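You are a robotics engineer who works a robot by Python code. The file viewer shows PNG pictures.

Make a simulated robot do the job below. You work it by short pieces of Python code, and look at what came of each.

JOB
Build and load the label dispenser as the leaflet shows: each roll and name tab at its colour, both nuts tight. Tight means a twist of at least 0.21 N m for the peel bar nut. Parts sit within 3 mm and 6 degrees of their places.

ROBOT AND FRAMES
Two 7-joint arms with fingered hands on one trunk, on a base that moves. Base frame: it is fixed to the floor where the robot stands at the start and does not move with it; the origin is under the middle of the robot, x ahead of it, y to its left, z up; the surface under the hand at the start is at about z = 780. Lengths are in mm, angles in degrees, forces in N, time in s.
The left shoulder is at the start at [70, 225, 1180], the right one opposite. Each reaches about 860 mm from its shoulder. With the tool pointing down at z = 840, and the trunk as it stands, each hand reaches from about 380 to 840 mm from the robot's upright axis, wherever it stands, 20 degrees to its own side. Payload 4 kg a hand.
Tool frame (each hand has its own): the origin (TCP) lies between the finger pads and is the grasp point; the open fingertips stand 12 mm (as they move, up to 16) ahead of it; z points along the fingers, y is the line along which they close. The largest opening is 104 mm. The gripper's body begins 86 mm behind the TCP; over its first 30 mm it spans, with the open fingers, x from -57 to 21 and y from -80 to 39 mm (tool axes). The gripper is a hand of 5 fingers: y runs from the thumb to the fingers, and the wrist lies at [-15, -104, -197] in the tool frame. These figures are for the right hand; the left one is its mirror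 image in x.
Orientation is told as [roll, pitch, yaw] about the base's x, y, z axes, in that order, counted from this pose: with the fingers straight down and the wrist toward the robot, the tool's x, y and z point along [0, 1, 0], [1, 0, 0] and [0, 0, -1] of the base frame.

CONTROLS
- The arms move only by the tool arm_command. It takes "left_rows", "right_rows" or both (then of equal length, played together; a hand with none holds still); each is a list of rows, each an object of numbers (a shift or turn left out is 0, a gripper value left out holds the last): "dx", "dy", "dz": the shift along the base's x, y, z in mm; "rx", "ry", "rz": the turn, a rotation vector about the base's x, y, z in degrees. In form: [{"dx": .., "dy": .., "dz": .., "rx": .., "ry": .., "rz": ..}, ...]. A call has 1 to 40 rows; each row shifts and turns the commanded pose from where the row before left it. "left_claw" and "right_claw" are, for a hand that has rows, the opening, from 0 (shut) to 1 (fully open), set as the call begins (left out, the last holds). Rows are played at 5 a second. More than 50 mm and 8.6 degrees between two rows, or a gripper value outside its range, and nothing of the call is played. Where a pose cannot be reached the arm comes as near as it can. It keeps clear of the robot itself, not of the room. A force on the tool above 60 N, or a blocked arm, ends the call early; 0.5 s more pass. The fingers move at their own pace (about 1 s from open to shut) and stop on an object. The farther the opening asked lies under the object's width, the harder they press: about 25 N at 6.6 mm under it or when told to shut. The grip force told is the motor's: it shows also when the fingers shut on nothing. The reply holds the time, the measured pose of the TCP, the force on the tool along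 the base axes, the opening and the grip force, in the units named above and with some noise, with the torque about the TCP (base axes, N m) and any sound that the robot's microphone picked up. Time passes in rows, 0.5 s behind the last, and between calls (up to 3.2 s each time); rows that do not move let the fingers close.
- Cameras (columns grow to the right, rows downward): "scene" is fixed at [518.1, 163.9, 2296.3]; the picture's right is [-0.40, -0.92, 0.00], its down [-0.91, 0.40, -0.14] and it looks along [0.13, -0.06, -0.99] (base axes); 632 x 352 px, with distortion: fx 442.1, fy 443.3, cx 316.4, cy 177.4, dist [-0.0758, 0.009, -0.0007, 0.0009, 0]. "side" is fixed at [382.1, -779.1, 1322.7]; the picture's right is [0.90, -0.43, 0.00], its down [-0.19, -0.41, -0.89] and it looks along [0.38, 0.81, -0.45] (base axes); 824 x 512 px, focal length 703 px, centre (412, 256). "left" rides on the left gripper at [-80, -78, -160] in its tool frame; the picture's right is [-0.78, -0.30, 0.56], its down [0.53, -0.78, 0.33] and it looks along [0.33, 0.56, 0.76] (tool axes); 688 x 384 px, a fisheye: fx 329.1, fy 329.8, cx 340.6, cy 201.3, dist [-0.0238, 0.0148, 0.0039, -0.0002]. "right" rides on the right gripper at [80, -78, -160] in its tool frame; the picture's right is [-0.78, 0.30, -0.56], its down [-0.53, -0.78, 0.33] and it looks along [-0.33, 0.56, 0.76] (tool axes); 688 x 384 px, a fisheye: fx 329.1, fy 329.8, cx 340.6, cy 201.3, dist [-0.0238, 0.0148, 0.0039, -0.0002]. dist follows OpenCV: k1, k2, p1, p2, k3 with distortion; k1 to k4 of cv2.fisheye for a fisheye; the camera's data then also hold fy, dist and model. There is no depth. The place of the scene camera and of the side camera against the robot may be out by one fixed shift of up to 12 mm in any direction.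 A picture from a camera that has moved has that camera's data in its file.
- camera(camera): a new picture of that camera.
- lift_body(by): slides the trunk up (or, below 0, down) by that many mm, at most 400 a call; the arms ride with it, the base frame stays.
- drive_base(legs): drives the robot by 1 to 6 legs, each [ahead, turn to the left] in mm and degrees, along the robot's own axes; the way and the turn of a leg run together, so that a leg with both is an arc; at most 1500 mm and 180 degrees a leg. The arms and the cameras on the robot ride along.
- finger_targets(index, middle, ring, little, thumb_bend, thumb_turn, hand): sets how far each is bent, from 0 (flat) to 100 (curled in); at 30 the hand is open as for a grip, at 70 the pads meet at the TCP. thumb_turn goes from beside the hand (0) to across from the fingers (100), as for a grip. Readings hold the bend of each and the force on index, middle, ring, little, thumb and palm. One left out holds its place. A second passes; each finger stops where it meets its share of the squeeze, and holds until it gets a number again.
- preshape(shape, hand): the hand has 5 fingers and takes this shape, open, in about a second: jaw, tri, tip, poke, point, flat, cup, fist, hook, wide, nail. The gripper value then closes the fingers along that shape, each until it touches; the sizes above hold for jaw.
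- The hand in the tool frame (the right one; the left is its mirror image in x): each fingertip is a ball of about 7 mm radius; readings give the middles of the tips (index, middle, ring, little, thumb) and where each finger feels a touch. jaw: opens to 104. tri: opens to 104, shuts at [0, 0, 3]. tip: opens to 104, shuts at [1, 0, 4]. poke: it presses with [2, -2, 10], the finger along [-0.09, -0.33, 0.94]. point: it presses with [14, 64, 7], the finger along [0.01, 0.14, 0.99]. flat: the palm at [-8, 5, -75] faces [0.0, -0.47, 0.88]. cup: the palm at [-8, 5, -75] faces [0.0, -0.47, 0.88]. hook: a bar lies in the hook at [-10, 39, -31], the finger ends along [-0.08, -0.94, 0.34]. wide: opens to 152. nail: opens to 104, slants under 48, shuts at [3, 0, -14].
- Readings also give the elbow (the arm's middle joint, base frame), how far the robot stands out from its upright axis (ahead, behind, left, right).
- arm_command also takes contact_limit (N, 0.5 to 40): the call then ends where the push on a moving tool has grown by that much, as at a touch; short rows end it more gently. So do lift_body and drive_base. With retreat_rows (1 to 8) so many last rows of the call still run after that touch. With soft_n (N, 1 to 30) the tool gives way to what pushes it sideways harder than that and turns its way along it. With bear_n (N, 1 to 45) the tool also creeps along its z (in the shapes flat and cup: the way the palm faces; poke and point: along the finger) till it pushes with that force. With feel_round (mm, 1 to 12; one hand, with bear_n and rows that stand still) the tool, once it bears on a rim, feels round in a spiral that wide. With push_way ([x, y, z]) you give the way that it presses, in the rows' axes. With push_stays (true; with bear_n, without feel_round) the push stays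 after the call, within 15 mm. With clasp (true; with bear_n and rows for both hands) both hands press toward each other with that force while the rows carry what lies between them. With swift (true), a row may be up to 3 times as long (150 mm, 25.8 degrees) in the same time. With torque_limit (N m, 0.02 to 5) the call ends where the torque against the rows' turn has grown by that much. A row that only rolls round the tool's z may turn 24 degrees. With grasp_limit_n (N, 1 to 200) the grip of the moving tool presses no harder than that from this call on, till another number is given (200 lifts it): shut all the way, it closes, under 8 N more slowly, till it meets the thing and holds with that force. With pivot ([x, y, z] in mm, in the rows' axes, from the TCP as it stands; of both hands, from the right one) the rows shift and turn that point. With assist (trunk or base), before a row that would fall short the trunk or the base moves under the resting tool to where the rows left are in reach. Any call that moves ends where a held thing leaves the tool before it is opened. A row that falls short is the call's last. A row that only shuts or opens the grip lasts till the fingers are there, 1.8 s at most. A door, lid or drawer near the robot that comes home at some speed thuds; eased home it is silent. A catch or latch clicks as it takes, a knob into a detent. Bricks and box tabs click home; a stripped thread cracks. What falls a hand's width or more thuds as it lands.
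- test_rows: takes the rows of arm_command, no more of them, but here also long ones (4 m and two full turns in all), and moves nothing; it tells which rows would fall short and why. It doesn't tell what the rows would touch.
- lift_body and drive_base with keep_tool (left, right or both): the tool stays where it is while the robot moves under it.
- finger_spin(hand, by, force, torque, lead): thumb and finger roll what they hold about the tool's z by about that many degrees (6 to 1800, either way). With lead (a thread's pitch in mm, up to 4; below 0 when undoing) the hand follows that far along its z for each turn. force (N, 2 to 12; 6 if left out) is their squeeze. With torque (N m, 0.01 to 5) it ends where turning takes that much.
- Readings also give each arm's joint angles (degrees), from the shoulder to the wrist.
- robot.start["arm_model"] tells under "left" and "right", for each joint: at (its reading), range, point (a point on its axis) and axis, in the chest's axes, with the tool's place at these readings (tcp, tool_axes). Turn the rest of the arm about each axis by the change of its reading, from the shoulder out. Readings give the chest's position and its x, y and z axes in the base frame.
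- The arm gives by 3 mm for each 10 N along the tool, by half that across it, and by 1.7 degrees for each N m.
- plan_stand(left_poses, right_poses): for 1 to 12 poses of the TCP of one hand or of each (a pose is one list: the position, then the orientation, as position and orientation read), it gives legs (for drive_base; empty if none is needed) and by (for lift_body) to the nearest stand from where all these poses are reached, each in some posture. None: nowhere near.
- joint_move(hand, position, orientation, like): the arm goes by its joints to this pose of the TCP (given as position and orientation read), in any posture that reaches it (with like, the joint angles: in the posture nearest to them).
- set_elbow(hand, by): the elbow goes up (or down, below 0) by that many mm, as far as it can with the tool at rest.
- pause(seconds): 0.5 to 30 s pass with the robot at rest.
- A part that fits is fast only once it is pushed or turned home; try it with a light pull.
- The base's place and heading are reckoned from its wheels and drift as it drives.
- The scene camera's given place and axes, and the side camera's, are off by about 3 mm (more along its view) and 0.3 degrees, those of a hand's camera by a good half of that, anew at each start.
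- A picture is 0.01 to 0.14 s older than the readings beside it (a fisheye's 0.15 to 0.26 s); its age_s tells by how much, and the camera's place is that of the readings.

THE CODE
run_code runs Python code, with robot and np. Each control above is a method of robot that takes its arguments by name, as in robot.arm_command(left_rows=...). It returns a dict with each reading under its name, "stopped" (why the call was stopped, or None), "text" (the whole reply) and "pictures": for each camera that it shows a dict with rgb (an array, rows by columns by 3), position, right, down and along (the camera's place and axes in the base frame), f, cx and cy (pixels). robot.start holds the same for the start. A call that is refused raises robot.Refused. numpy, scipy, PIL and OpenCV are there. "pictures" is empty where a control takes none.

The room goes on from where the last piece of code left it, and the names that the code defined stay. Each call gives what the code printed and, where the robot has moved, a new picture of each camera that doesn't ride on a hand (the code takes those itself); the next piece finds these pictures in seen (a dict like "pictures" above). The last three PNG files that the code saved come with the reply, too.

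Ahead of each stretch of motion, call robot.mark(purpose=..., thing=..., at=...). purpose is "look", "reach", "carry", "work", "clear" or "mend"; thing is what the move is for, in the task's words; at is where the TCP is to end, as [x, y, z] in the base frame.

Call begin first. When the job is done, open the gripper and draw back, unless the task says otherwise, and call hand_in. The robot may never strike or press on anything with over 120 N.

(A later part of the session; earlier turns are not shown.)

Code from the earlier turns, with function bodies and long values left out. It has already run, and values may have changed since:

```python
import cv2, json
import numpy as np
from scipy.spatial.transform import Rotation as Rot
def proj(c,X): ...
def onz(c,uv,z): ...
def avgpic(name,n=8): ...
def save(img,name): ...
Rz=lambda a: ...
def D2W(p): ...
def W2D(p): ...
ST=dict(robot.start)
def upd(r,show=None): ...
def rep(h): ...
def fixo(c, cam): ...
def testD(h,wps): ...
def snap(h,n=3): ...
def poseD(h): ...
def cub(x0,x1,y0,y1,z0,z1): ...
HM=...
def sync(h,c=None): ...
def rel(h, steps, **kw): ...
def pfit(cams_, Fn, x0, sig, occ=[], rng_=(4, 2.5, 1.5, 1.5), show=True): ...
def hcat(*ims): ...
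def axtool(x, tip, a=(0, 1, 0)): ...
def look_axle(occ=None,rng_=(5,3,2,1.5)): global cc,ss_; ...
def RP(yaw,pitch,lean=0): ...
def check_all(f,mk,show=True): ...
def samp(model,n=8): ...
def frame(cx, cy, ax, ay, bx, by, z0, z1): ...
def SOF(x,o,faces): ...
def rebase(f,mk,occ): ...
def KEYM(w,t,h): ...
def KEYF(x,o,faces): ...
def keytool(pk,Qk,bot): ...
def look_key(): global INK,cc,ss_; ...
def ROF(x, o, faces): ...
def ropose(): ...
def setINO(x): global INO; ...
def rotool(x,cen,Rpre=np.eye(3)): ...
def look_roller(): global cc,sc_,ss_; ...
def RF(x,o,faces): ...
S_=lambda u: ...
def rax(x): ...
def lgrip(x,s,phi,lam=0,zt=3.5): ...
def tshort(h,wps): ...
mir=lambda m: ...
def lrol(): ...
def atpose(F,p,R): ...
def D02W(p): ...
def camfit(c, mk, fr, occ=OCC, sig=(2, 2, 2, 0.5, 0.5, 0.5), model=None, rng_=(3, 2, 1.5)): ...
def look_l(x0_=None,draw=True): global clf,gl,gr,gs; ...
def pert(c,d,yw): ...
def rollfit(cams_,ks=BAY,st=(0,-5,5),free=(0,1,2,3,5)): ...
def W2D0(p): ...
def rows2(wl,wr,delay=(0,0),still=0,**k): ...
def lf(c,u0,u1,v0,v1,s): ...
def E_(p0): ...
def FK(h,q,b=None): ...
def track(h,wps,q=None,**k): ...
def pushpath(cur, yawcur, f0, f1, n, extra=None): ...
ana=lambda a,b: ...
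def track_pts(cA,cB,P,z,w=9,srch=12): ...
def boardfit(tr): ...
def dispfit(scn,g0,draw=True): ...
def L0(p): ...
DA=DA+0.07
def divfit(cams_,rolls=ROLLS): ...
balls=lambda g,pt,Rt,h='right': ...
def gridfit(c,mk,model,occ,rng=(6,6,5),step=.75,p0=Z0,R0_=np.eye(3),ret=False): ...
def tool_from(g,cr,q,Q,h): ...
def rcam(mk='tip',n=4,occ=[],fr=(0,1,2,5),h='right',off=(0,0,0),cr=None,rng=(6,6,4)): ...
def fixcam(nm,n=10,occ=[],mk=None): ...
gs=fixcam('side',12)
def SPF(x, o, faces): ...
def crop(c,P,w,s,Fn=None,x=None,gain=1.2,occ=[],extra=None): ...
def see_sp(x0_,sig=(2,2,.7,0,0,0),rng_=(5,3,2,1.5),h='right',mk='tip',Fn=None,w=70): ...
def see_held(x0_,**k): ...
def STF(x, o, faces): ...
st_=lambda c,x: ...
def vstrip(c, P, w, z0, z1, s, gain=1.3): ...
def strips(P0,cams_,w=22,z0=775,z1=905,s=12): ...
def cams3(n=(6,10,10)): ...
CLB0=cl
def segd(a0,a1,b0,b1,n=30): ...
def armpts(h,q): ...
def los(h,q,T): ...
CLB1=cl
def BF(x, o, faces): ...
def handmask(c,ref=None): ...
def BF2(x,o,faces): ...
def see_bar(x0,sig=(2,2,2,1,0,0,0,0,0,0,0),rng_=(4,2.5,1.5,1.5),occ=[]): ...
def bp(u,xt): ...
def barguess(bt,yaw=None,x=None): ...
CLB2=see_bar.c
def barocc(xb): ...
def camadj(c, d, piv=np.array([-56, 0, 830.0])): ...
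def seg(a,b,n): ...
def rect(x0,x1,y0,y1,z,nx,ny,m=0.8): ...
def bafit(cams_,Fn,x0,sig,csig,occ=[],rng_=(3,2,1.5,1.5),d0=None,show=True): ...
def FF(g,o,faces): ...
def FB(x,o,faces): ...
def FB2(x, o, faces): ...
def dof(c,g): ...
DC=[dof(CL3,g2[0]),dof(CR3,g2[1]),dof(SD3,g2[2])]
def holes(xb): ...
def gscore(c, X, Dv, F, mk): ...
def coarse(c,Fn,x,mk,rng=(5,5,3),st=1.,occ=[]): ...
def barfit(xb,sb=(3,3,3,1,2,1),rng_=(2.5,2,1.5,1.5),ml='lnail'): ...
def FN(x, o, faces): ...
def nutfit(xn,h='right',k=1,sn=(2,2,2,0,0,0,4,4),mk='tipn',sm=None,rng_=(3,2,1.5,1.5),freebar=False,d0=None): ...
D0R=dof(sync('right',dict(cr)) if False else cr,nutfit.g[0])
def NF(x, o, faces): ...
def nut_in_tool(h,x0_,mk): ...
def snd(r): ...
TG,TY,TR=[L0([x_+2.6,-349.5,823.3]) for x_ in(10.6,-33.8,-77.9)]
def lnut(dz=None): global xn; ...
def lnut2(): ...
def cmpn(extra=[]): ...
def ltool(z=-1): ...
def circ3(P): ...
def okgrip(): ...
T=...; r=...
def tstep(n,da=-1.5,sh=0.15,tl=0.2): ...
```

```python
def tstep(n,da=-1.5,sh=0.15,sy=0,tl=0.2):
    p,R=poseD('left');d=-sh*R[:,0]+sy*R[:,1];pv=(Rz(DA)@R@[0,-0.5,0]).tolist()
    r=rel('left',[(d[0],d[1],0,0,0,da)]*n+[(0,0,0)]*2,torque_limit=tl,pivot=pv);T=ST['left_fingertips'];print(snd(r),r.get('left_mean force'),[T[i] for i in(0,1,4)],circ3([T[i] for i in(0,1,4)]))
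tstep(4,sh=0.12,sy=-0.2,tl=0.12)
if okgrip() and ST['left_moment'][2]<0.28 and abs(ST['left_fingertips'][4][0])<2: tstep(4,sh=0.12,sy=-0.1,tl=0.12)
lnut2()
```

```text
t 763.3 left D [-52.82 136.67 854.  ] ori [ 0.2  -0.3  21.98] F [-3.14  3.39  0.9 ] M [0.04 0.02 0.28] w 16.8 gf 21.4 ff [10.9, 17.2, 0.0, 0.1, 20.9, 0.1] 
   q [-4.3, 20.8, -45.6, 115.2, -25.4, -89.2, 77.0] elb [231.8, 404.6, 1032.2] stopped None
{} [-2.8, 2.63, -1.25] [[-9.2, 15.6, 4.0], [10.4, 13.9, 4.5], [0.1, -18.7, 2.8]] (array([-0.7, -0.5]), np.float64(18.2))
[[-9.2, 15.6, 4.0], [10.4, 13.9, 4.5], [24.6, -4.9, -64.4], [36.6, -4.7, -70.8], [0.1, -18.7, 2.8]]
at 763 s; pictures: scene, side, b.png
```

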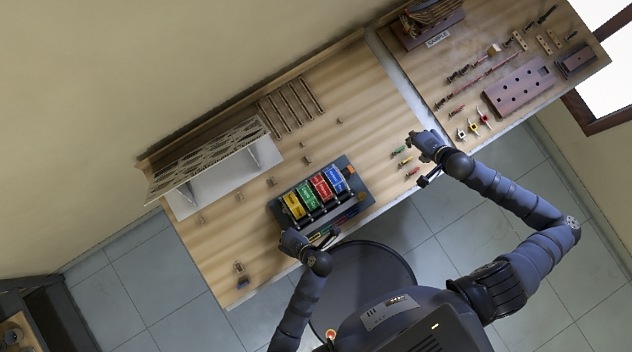

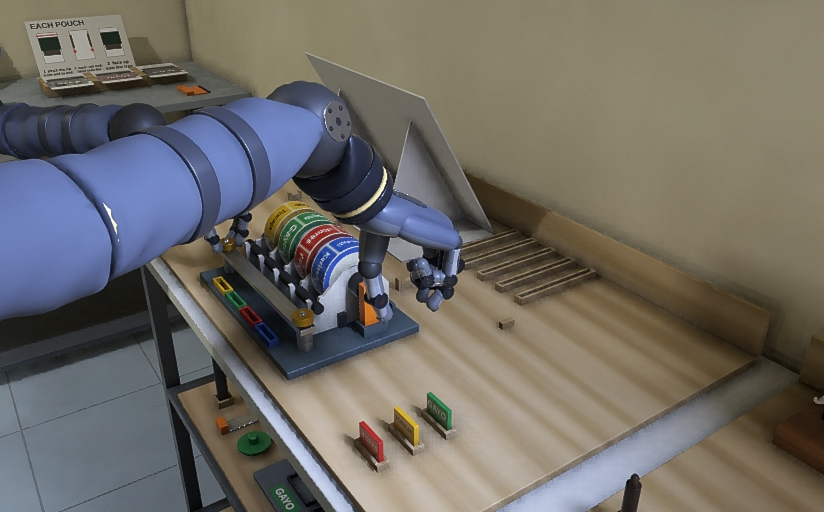

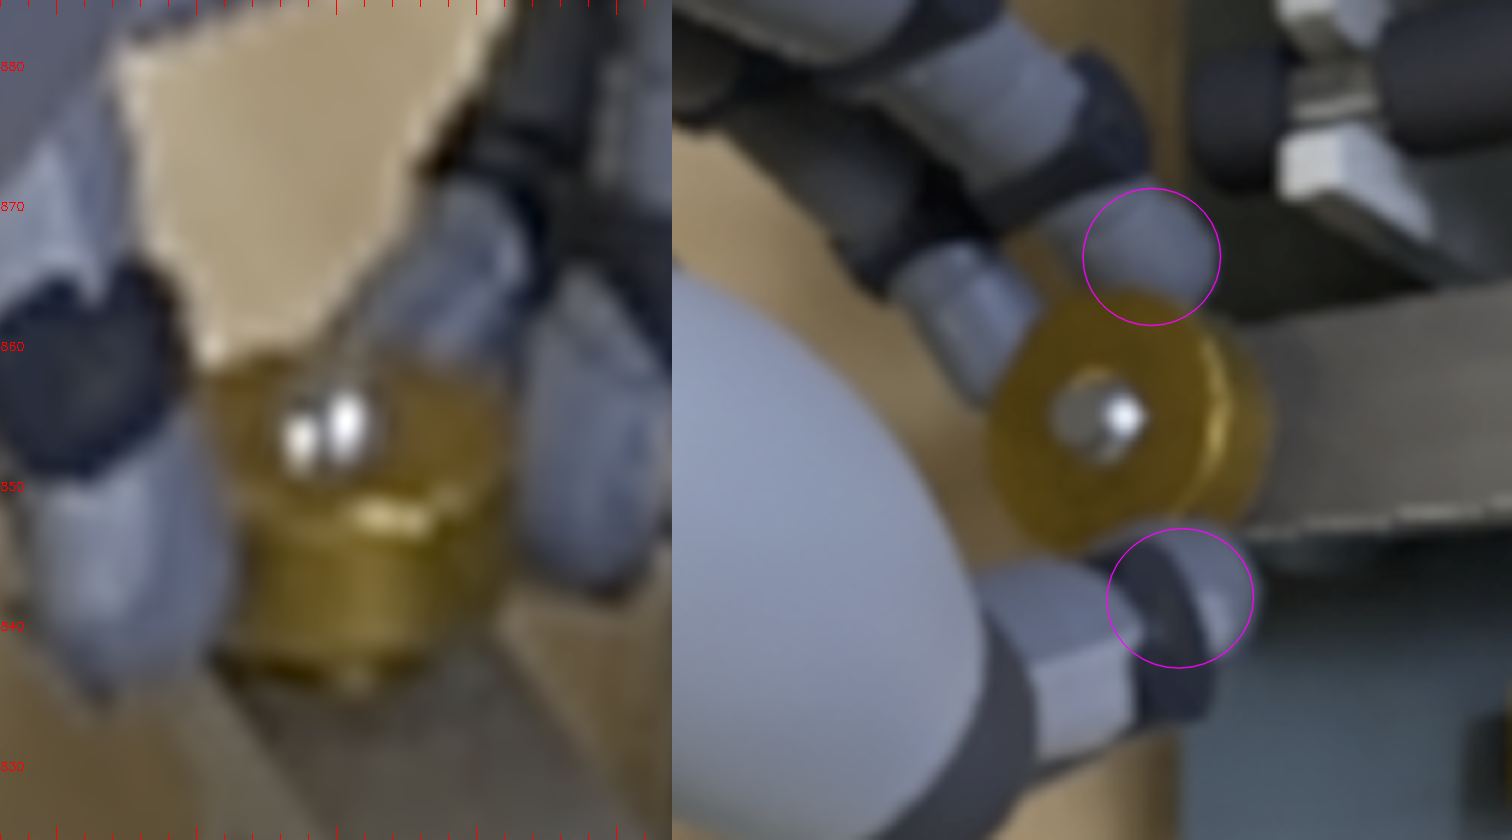

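```python
M=[]
for i in range(4):
    r=upd(robot.pause(seconds=0.5));M.append(ST['left_moment'][2])
print(M,np.mean(M),r.get('left_mean force'),snd(r));rep('left')
```

```text
[0.31, 0.3, 0.29, 0.32] 0.305 [-3.78, 3.37, -1.24] {}
t 765.4 left D [-53.61 136.79 855.2 ] ori [ 0.3  -0.3  21.98] F [-2.15  3.95 -1.2 ] M [0.   0.   0.32] w 16.2 gf 20.4 ff [10.2, 17.8, 0.1, 0.0, 21.1, 0.0] 
   q [-4.4, 20.8, -45.6, 115.3, -25.4, -89.2, 77.0] elb [231.8, 404.6, 1032.2] stopped None
at 765 s; pictures: scene, side
```

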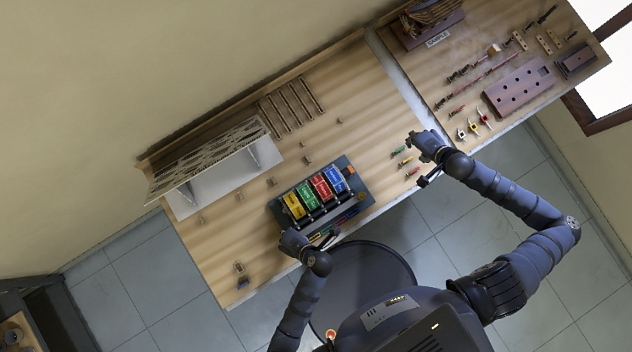

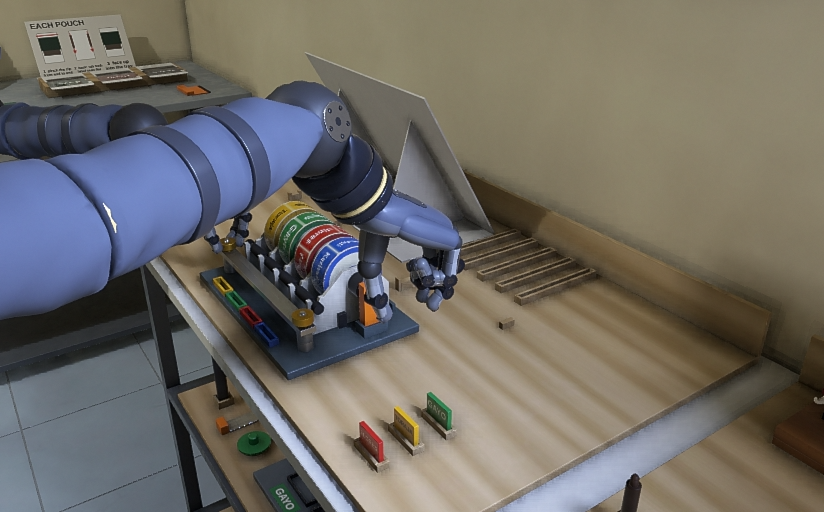

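```python
print(TG,TY,TR,DC,D0R)
cr=fixo(sync('right',snap('right',8)),'right');sd=dict(gs);sd['rgb']=avgpic('side',12)['rgb'];sd=camadj(sd,DC[2])
save(hcat(crop(cr,[-33,-328,810],110,4),crop(sd,[-33,-328,810],73,6)),'a.png')
```

```text
[  13.88 -323.05  823.3 ] [ -30.52 -323.47  823.3 ] [ -74.62 -323.88  823.3 ] [array([-3.58, -1.76, -1.47, -0.51,  0.02, -0.36]), array([-0.65, -2.39,  2.78, -1.13,  0.09, -0.25]), array([ 0.5 , -0.06, -1.37,  0.  ,  0.  , -0.39])] [-0.16 -1.42  2.19  0.13 -0.23 -0.07]
at 765 s; pictures: a.png
```

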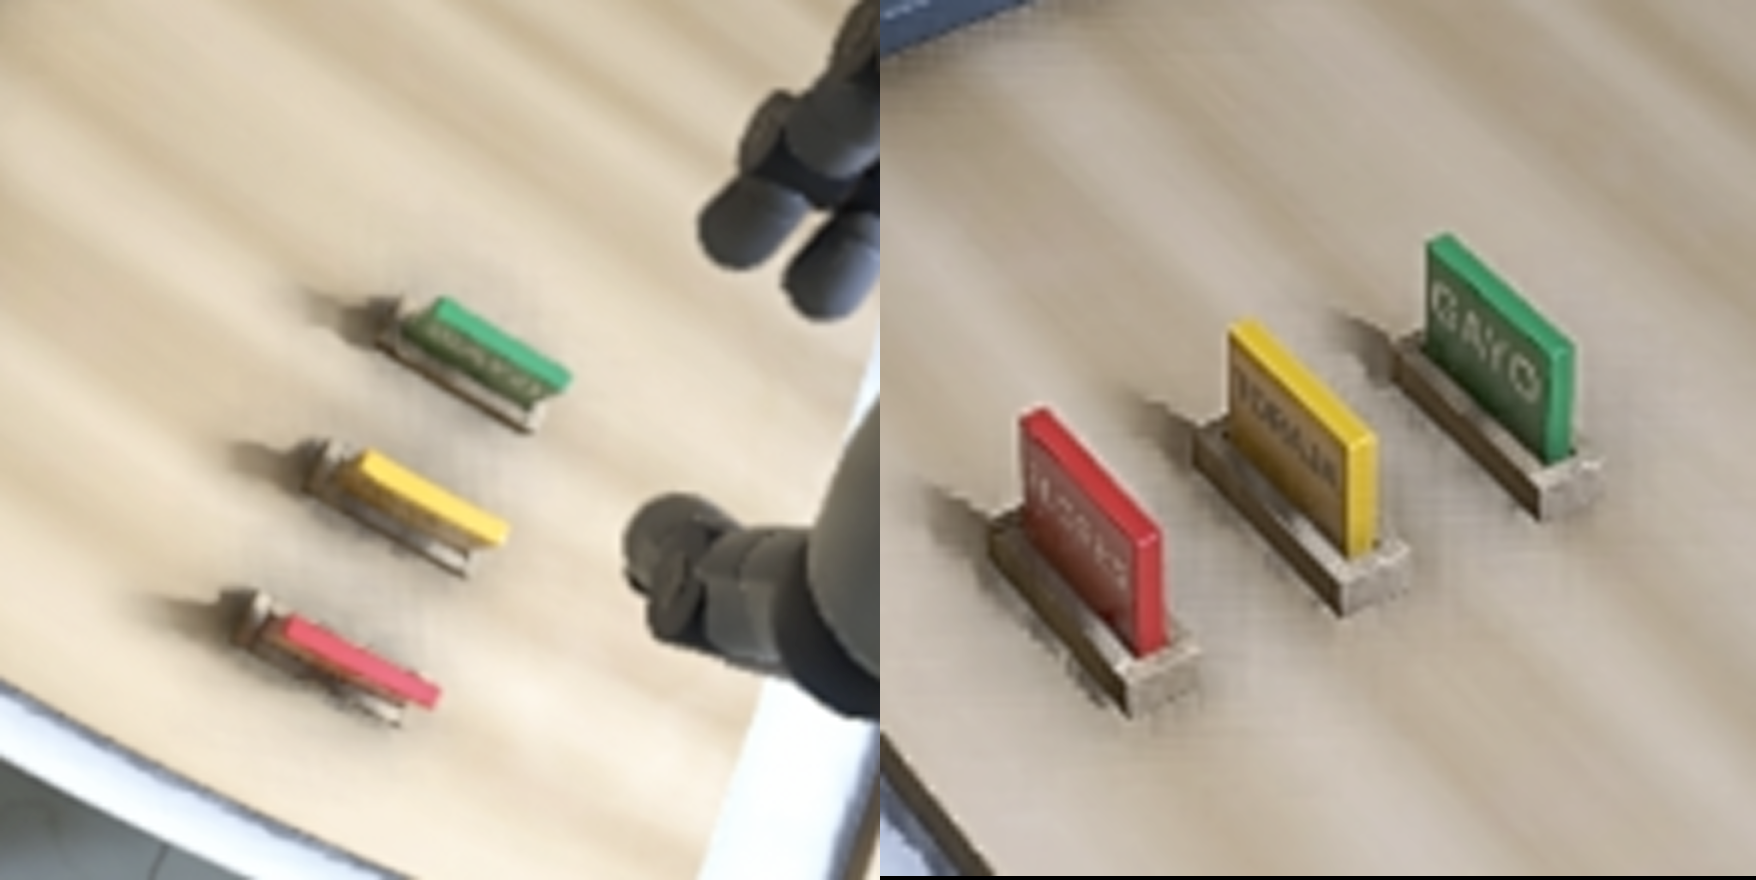

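```python
def tabR(x): return Rot.from_euler('xyz',[x[5],x[4],x[3]],degrees=True).as_matrix()
def TF(x,o,faces,full=False):
    # top centre (3), yaw, lean (about y), roll (about x), thickness, length, height drawn
    R=tabR(x);t,L,H=x[6]/2,x[7]/2,x[8];P=[rect(-t,t,-L,L,0,3,16,m=.6)]+[seg([a*t,b*L,-1],[a*t,b*L,-H],9) for a in(-1,1) for b in(-1,1)]
    if full: P.append(rect(-t,t,-L,L,-H,3,16,m=.6))
    X=np.vstack([p[0] for p in P])@R.T+x[:3];Dv=np.vstack([p[1] for p in P])@R.T
    F=[f@R.T+x[:3] for f in cub(-t+.05,t-.05,-L+.05,L-.05,-H-(0 if full else 6),-.05)[0]] if faces else []
    return X,Dv,F
def T3(x,o,faces):
    out=[TF(np.r_[x[6*k:6*k+6],x[18:21]],o,faces) for k in range(3)]
    return np.vstack([a[0] for a in out]),np.vstack([a[1] for a in out]),sum([a[2] for a in out],[])
def colc(c,P,col,w=45):
    u=proj(c,D2W(P))[0];hs=cv2.cvtColor(c['rgb'],cv2.COLOR_RGB2HSV).astype(int);H,S=hs[...,0],hs[...,1]
    return u
# start values from the top corners picked in the two crops
def px(c,P,w,s,pt):
    u=proj(c,D2W(P))[0].round().astype(int);H,W_=c['rgb'].shape[:2];u=np.clip(u,[w,w],[W_-w,H-w]);return (np.array(pt,float)+.5)/s-.5+u-w
P0=[-33,-328,810]
for nm,a,b in [('g',((442,303),(567,381)),((1438,240),(1562,345))),('y',((368,458),(503,533)),((1240,326),(1363,438))),('r',((293,623),(435,697)),((1033,414),(1150,534)))]:
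    print(nm,[W2D(onz(cr,px(cr,P0,110,4,q),823.3)).round(1) for q in a],[W2D(onz(sd,px(sd,P0,73,6,np.array(q)-[880,0]),823.3)).round(1) for q in b])
```

```text
g [array([   9.4, -303.7,  823.3]), array([   8.6, -341.8,  823.3])] [array([   8.7, -306.8,  823.3]), array([   9.6, -344.3,  823.3])]
y [array([ -34.8, -303.7,  823.3]), array([ -35.1, -341.8,  823.3])] [array([ -35.9, -306.9,  823.3]), array([ -34.7, -344.8,  823.3])]
r [array([ -78.6, -303.8,  823.3]), array([ -79.4, -341.8,  823.3])] [array([ -79.7, -306.6,  823.3]), array([ -78.9, -344.6,  823.3])]
at 765 s; pictures: none, as the robot has not moved
```

```python
x0=np.r_[9,-324,823.3,0,0,0,-35,-324,823.3,0,0,0,-79,-324,823.3,0,0,0,5,40,20]
sg=[2,2,2,2,2,1]*3+[1,1,0]
x3,g3,d3=bafit([(cr,None,1),(sd,None,1)],T3,x0,sg,[[3,3,0,0,0,0],[0,0,0,0,0,0]])
save(hcat(crop(g3[0],P0,88,5,T3,x3),crop(g3[1],P0,73,6,T3,x3)),'a.png')
print(x3[:18].reshape(3,6),x3[18:])
save(hcat(*[crop(c,[-93,372,815],50,6) for c in (CLB0,CLB1,CLB2)]),'b.png')
print([W2D(c['position']) for c in (CLB0,CLB1,CLB2)])
```

```text
ba [  10.45 -323.55  821.19   -0.15   -0.84   -0.44  -34.23 -323.48  821.41   -0.15   -0.93   -1.08  -78.3  -323.52  821.38   -0.07    0.26   -0.36    5.41
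   39.62   20.  ] n [183, 193] mad 0.13 
 cams [[0.71, -0.36, 0.0, 0.0, 0.0, 0.0], [0.0, 0.0, 0.0, 0.0, 0.0, 0.0]]
[[  10.45 -323.55  821.19   -0.15   -0.84   -0.44]
 [ -34.23 -323.48  821.41   -0.15   -0.93   -1.08]
 [ -78.3  -323.52  821.38   -0.07    0.26   -0.36]] [ 5.41 39.62 20.  ]
[array([ -60.88,  510.59, 1138.24]), array([-51.19, 520.07, 998.55]), array([-135.23,  228.44, 1037.74])]
at 765 s; pictures: a.png, b.png
```

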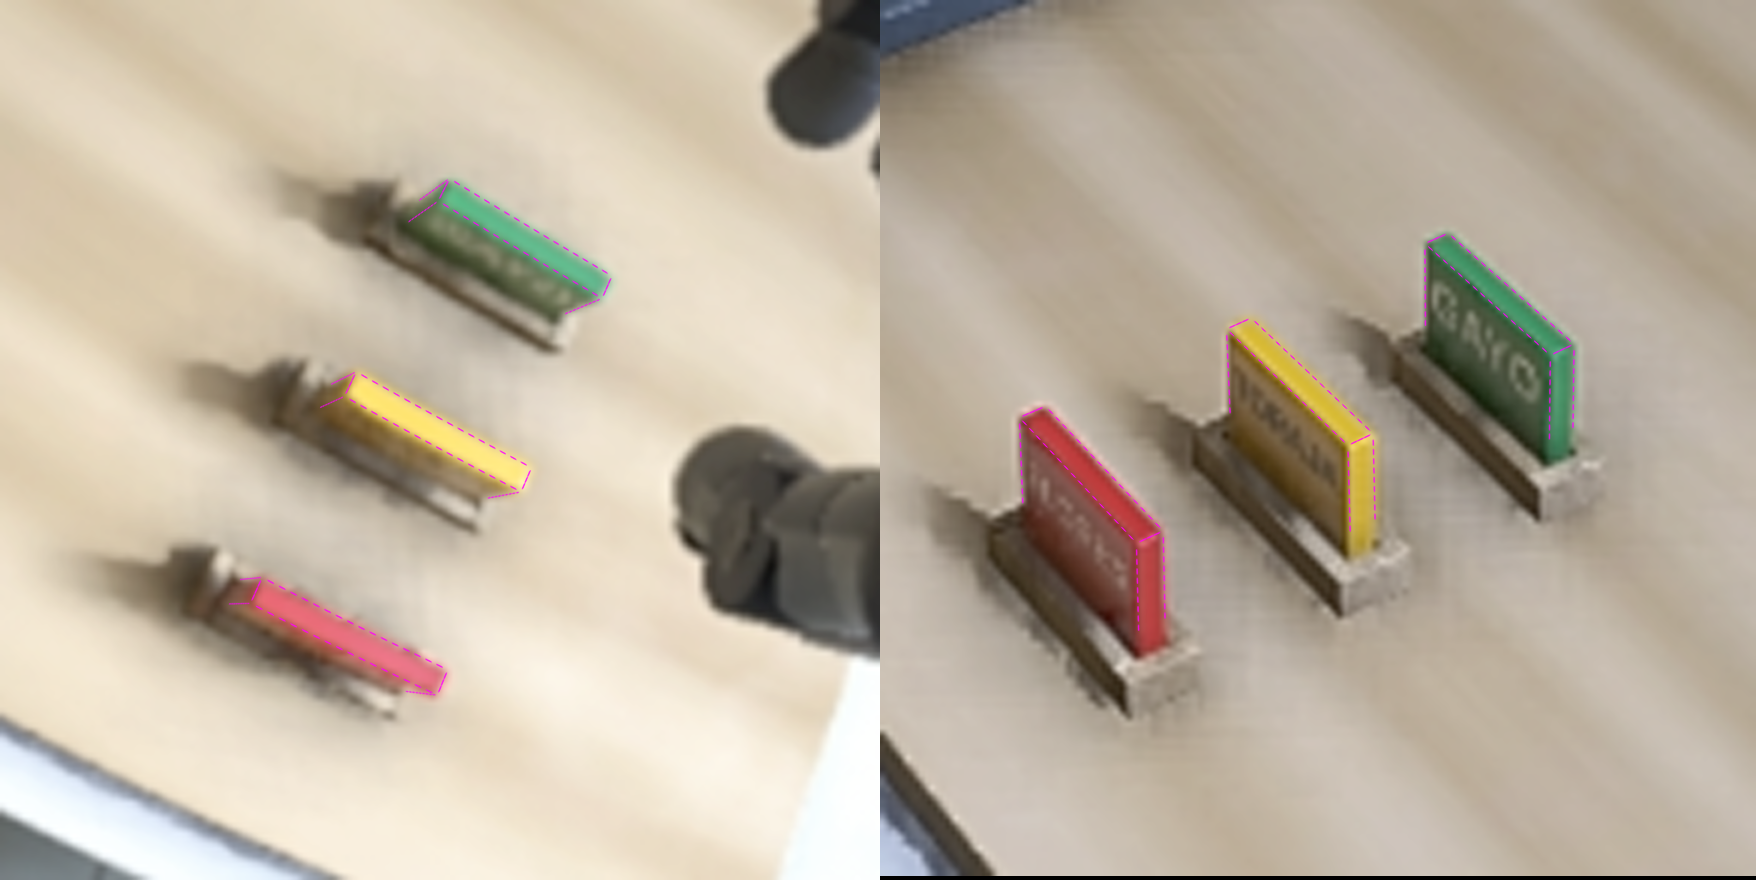

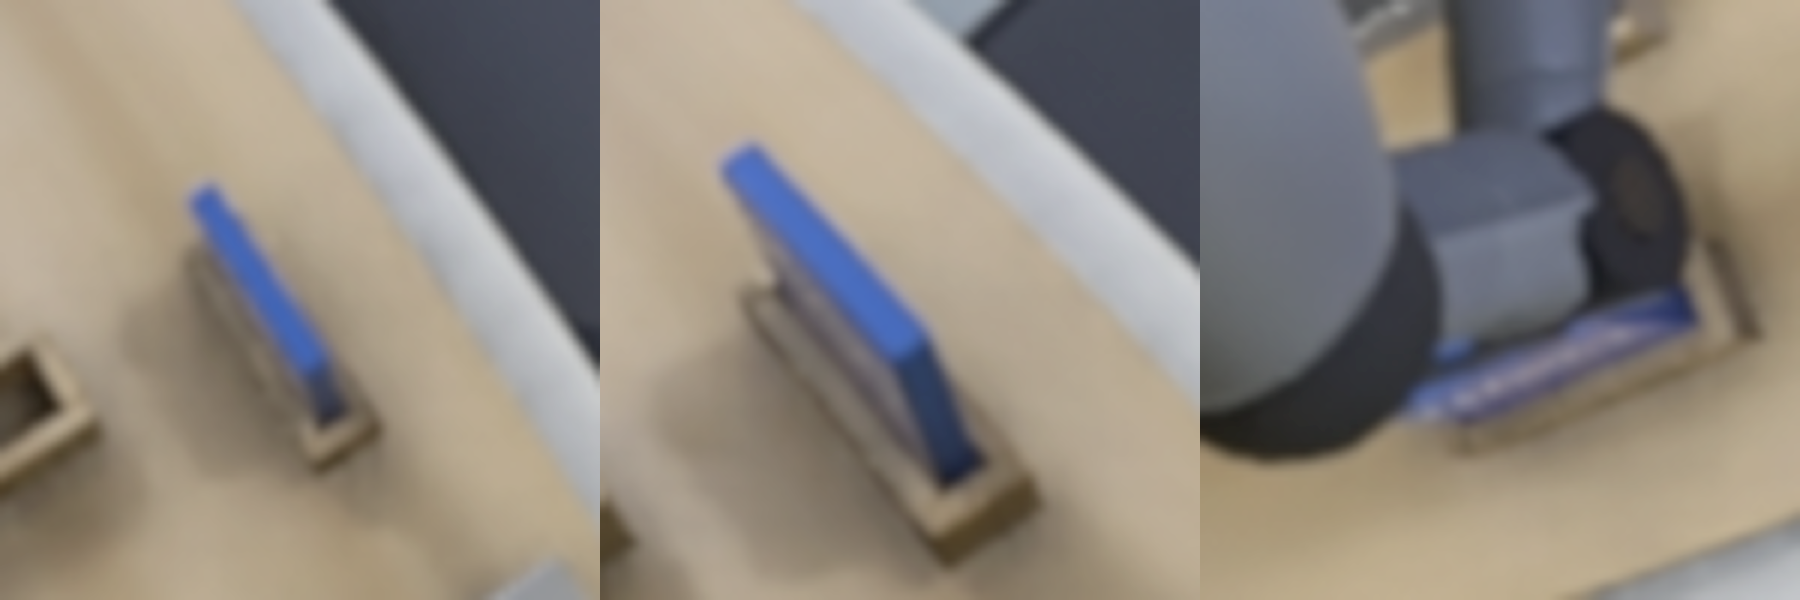

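```python
TT={k:x3[6*i:6*i+6].copy() for i,k in enumerate(['green','yellow','red'])};TS=[5.5,39.8,18]
testD('left',[([-53,137,890],RP(20,0)),([-93,372,870],RP(0,0)),([-93,372,818],RP(0,0)),([-93,372,880],RP(0,0)),([-86,-72,880],RP(0,0)),([-86,-72,832],RP(0,0))])
testD('right',[([-78,-323.5,858],RP(0,0)),([-78,-323.5,818],RP(0,0)),([-78,-323.5,880],RP(0,0)),([-86,86,880],RP(0,0)),([-86,86,832],RP(0,0))])
robot.mark(purpose='clear',thing='left nut',at=D2W([-54,137,885]).tolist())
r=rel('left',[(0,0,0),(0,0,0),(0,0,1),(0,0,4),(0,1,8)],claw=0.36);print(snd(r))
robot.mark(purpose='reach',thing='blue name tab and red name tab',at=D2W([-93,372,858]).tolist())
r=upd(robot.preshape(shape='tip',hand='right'))
rw=rows2([([-58,150,888],None,15),([-90,340,880],RP(2,0),40),([-93,372,860],RP(0,0),20)],[([-75,-323.5,880],RP(0,0),30),([-78.3,-323.5,852],RP(0,0),14)],still=1)
r=upd(robot.arm_command(**rw,right_claw=0.22));rep('left');rep('right');print(snd(r))
r=upd(robot.preshape(shape='tip',hand='left'));print(snd(r))
cl=fixo(sync('left',snap('left',8)),'left');cr=fixo(sync('right',snap('right',8)),'right')
save(hcat(crop(cl,[-93,372,822],100,4),crop(cr,TT['red'][:3],100,4)),'a.png')
```

```text
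every row is in reach
right hand would fall short: row 4, 5 (row 4: the arm would meet the other arm; short by 33.0 mm and 0.0 degrees; the last pose is in reach with the trunk moved by 50.0 mm; with assist the robot looks for a place from which the rows are in reach)
t 768.4 left D [-52.52 138.04 869.2 ] ori [-0.1   0.   21.28] F [ 0.52  0.13 -0.1 ] M [0.02 0.04 0.01] w 36.2 gf 0.0 ff [0.0, 0.1, 0.0, 0.0, 0.0, 0.1] 
   q [-4.0, 21.1, -44.9, 117.8, -24.2, -90.8, 75.1] elb [233.6, 405.5, 1036.7] stopped None
{}
t 771.9 left D [-92.93 373.68 859.9 ] ori [0.1  0.2  0.08] F [ 0.28 -0.14 -0.3 ] M [ 0.01  0.01 -0.02] w 36.2 gf 0.1 ff [0.1, 0.0, 0.1, 0.1, 0.1, 0.1] 
   q [-37.1, 73.1, -22.7, 122.7, -12.1, -42.6, 89.9] elb [188.8, 611.8, 1257.5] stopped None
t 771.9 right D [ -77.68 -323.98  851.8 ] ori [ 0.   -0.1  -0.12] F [-0.11 -0.08 -0.7 ] M [ 0.01  0.01 -0.02] w 23.3 gf 0.1 ff [0.0, 0.1, 0.0, 0.0, 0.1, 0.1] 
   q [-16.0, 52.5, -18.4, 110.9, 22.1, -41.4, 31.8] elb [216.1, -408.2, 1142.7] stopped None
{}
{}
at 775 s; pictures: scene, side, a.png
```

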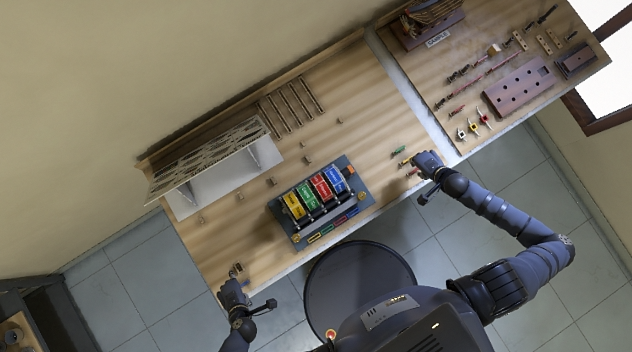

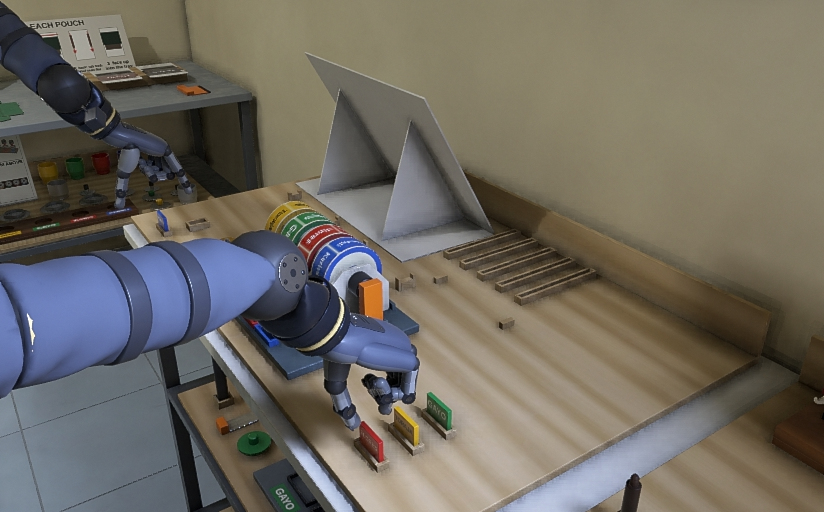

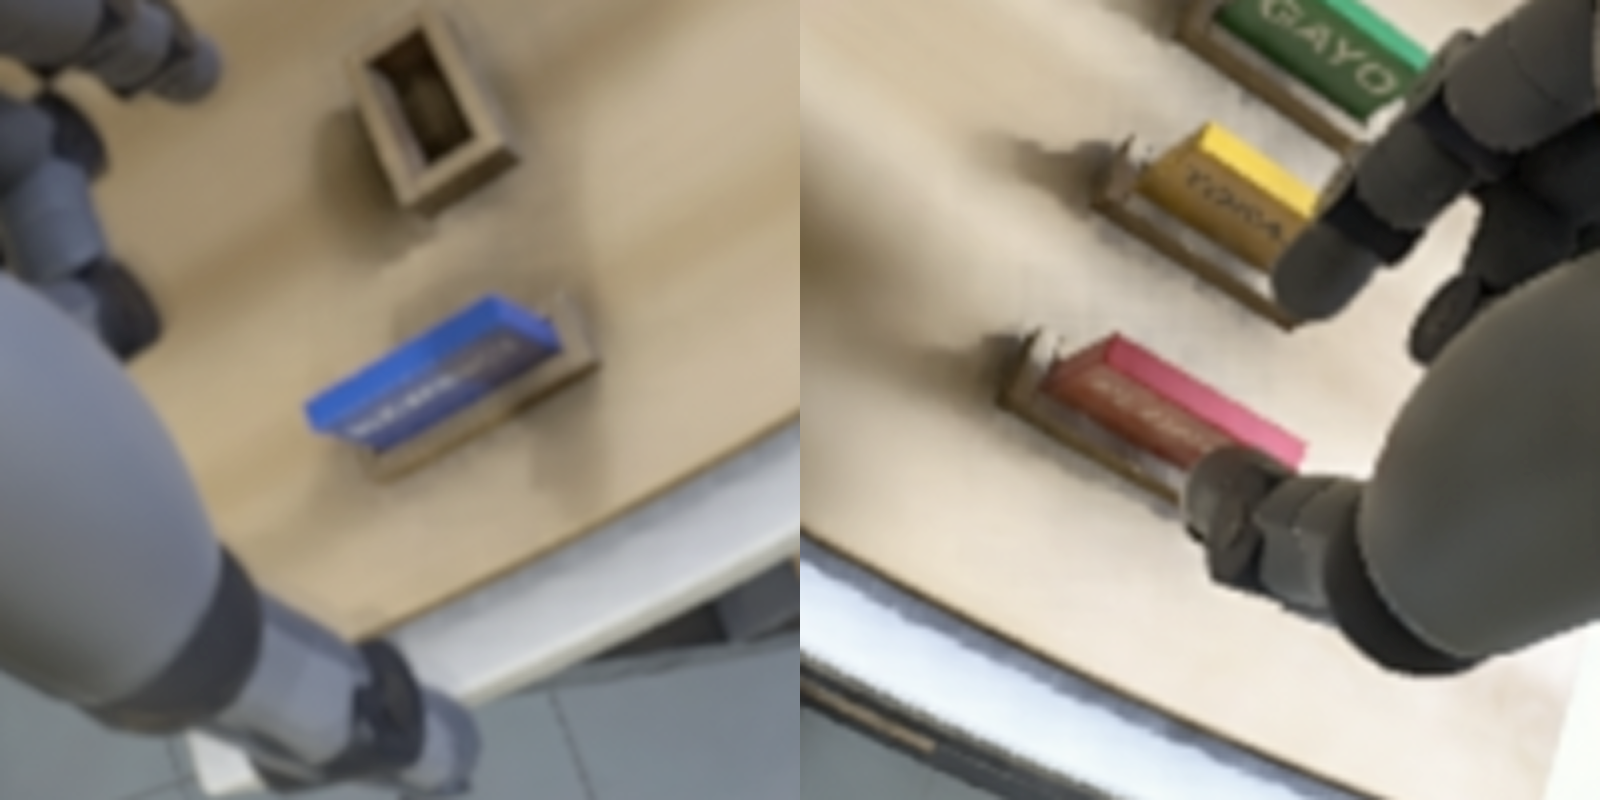

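```python
poly=[(1176,490),(1212,441),(1280,461),(1362,476),(1405,340),(1400,275),(1310,330),(1264,290),(1326,186),(1450,25),(1700,-300),(2400,-300),(2400,1100),(1400,690),(1205,590)]
HM['tip23']=np.array([px(cr,TT['red'][:3],100,4,np.array(q)-[800,0]) for q in poly])
sd=dict(gs);sd['rgb']=avgpic('side',12)['rgb'];sd=camadj(sd,DC[2])
# blue
a=[W2D(onz(cl,px(cl,[-93,372,822],100,4,q),822.5)) for q in((313,419),(498,305))];print(a)
xb0=np.r_[np.mean(a,0),np.degrees(np.arctan2(-(a[0]-a[1])[0],(a[0]-a[1])[1])),0,0,TS]
xb=pfit([(cl,HM['ltip'],1)],TF,xb0,(2,2,2,2,1,.5,0,0,0));p,R=poseD('left');print('blue in tool',R.T@(xb[:3]-p),'D off',xb[:3]-p)
xb2,gb,db=bafit([(cl,HM['ltip'],1),(sd,None,1)],TF,xb,(2,2,2,2,1,.5,0,0,0),[[0]*6,[4,0,0,0,0,0]]);print('D off',xb2[:3]-p)
xr=pfit([(cr,HM['tip23'],1)],TF,np.r_[TT['red'],TS],(2,2,.7,.5,.5,.5,0,0,0));p,R=poseD('right');print('red in tool',R.T@(xr[:3]-p),'D off',xr[:3]-p)
save(np.vstack([hcat(crop(cl,xb[:3],50,8,TF,xb2),crop(gb[1],xb[:3],25,16,TF,xb2)),hcat(crop(cr,xr[:3],50,8,TF,xr),crop(sd,xr[:3]+[10,0,30],50,8,TF,xr))]),'a.png')
```

```text
[array([-88.12, 389.  , 822.5 ]), array([-86.9 , 349.59, 822.5 ])]
pfit [-87.42 369.68 822.86   0.38  -0.12  -0.03   5.5   39.8   18.  ] n [63] mad 0.20
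blue in tool [-2.98  5.63 36.27] D off [  5.46  -2.84 -36.31]
ba [-87.7  369.53 823.52  -0.06  -0.34  -0.74   5.5   39.8   18.  ] n [64, 61] mad 0.12 
 cams [[0.0, 0.0, 0.0, 0.0, 0.0, 0.0], [2.1, 0.0, 0.0, 0.0, 0.0, 0.0]]
D off [  5.18  -2.99 -35.66]
pfit [ -78.15 -325.02  821.34   -0.02    0.26   -0.31    5.5    39.8    18.  ] n [54] mad 0.14
red in tool [-1.31  1.66 29.18] D off [  1.73  -1.32 -29.18]
at 778 s; pictures: a.png
```

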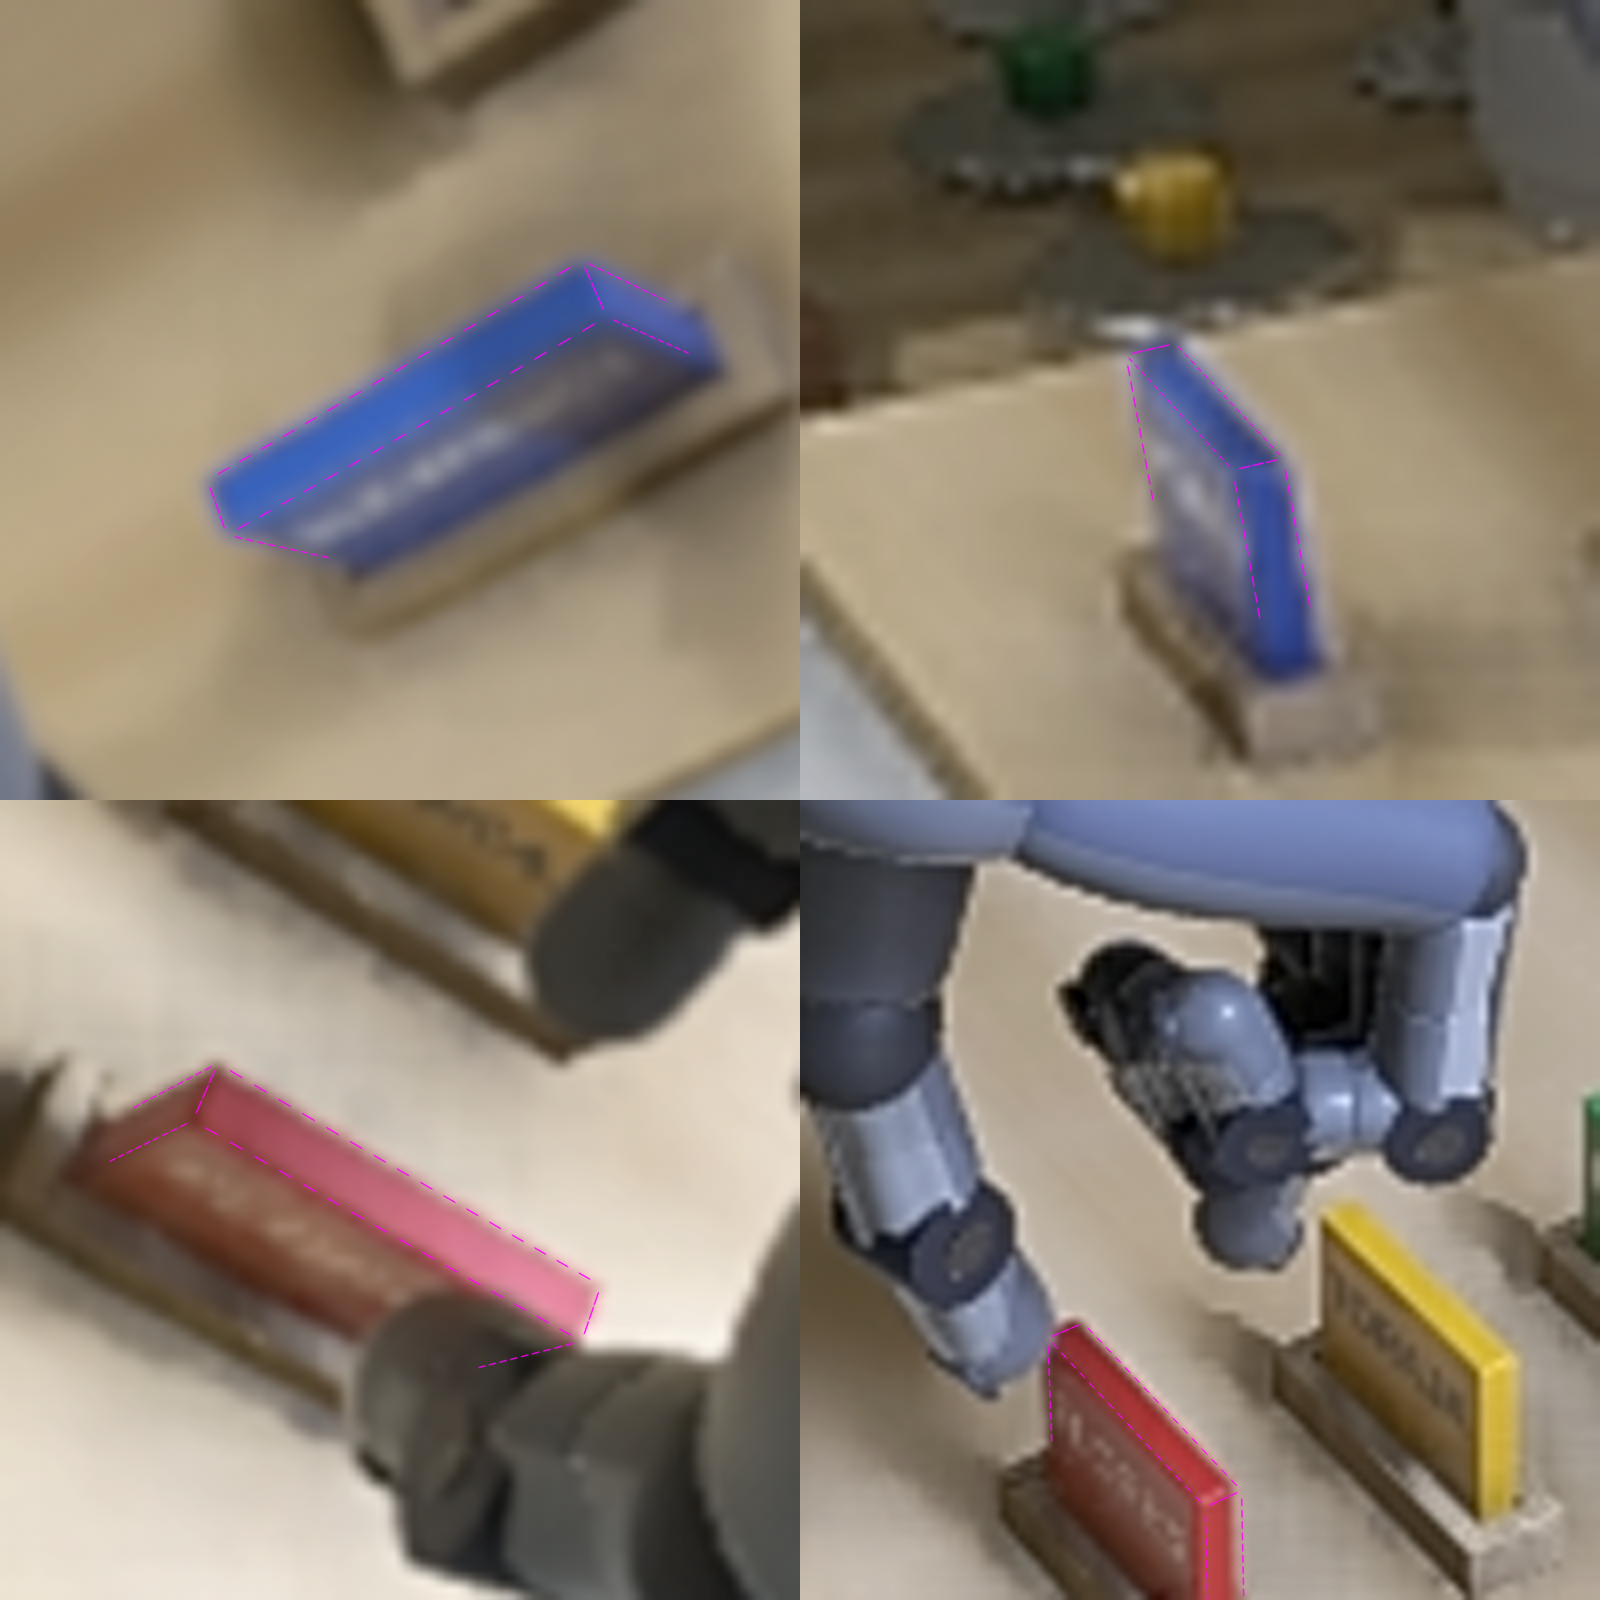

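```python
def rel2(ls,rs,**kw):
    n=max(len(ls),len(rs));a={}
    for h,S in(('left',ls),('right',rs)):
        if not S: continue
        rows=[]
        for s in list(S)+[(0,0,0)]*(n-len(S)):
            s=list(s)+[0]*(6-len(s));rows.append(dict(zip(['dx','dy','dz','rx','ry','rz'],[float(q) for q in (*(Rz(DA)@s[:3]),*(Rz(DA)@s[3:]))])))
        a[h+'_rows']=rows
    r=upd(robot.arm_command(**a,**kw))
    for h,S in(('left',ls),('right',rs)):
        if S: rep(h)
    return r
def prof(d,w=(.1,.2,.24,.22,.14,.07,.03),lat=(.35,.4,.25,0,0,0,0)): return [(d[0]*b,d[1]*b,d[2]*a) for a,b in zip(w,lat)]+[(0,0,0)]
r=rel2(prof((5.4,-2.7,-36.8)),prof((1.6,-2.0,-30.0)),left_claw=0.2,right_claw=0.2,contact_limit=4);print(snd(r))
def tabtool(h,mk,zt=-1,H=18,sg=(2,2,1,1.5,1,1),full=False,x0=None):
    c=fixo(sync(h,snap(h,8)),h);p,R=poseD(h);Fn=lambda x,o,f:TF(x,o,f,full)
    x0=np.r_[p+R@[0,0,zt],0,0,0,TS[:2],H] if x0 is None else x0
    _,d=coarse(c,Fn,x0,mk,rng=(4,4,0));x0=x0.copy();x0[:3]-=d
    x=pfit([(c,mk,1)],Fn,x0,list(sg)+[0,0,0],rng_=(3,2,1.5,1.5));print(h,'tab in tool',R.T@(x[:3]-p),'D off',x[:3]-p)
    return x,crop(c,x[:3]-[0,0,10],57,7,Fn,x,extra=balls(c,p,R,h)),c
xl,il,cl=tabtool('left',HM['ltip']);xr,ir,cr=tabtool('right',HM['tip23']);save(hcat(il,ir),'a.png')
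print(ST['left_fingertips'],ST['right_fingertips'])
```

```text
t 782.4 left D [-86.53 369.1  826.7 ] ori [0.2  0.3  0.18] F [ 0.49 -0.07  0.  ] M [-0.01 -0.02  0.02] w 20.1 gf 0.0 ff [0.0, 0.0, 0.0, 0.0, 0.0, 0.0] 
   q [-31.6, 65.9, -26.4, 116.5, -12.2, -40.4, 84.4] elb [181.8, 599.3, 1213.4] stopped stopped in row 7 (left hand): the force on the tool changed by as much as was asked; the commanded pose now lies on the row's line, as far along as the tool got
t 782.4 right D [ -76.18 -324.81  825.9 ] ori [ 0.   -0.1  -0.12] F [ 0.35 -0.35  1.6 ] M [-0.03  0.02 -0.03] w 21.9 gf 0.0 ff [0.1, 0.0, 0.0, 0.0, 0.1, 0.1] 
   q [-14.5, 49.8, -20.4, 105.8, 21.1, -38.2, 30.0] elb [216.4, -402.6, 1128.1] stopped stopped in row 7 (left hand): the force on the tool changed by as much as was asked; the commanded pose now lies on the row's line, as far along as the tool got
{}
pfit [-88.78 367.28 827.17  -0.68  -0.03  -0.16   5.5   39.8   18.  ] n [48] mad 0.12
left tab in tool [-0.86 -1.07 -0.89] D off [-1.06 -0.86  0.89]
pfit [ -80.04 -323.36  826.25   -0.23   -0.02   -0.05    5.5    39.8    18.  ] n [54] mad 0.15
right tab in tool [ 1.89 -2.32 -1.46] D off [-2.32  1.89  1.45]
[[-0.4, 19.0, 4.2], [9.6, -4.0, -47.1], [25.0, -7.5, -56.0], [36.3, -8.0, -62.4], [-0.2, -20.3, 3.1]] [[0.1, 16.1, 4.9], [-8.8, -4.0, -47.5], [-23.9, -7.5, -55.2], [-36.6, -8.0, -62.4], [0.1, -17.8, 3.5]]
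at 782 s; pictures: scene, side, a.png
```

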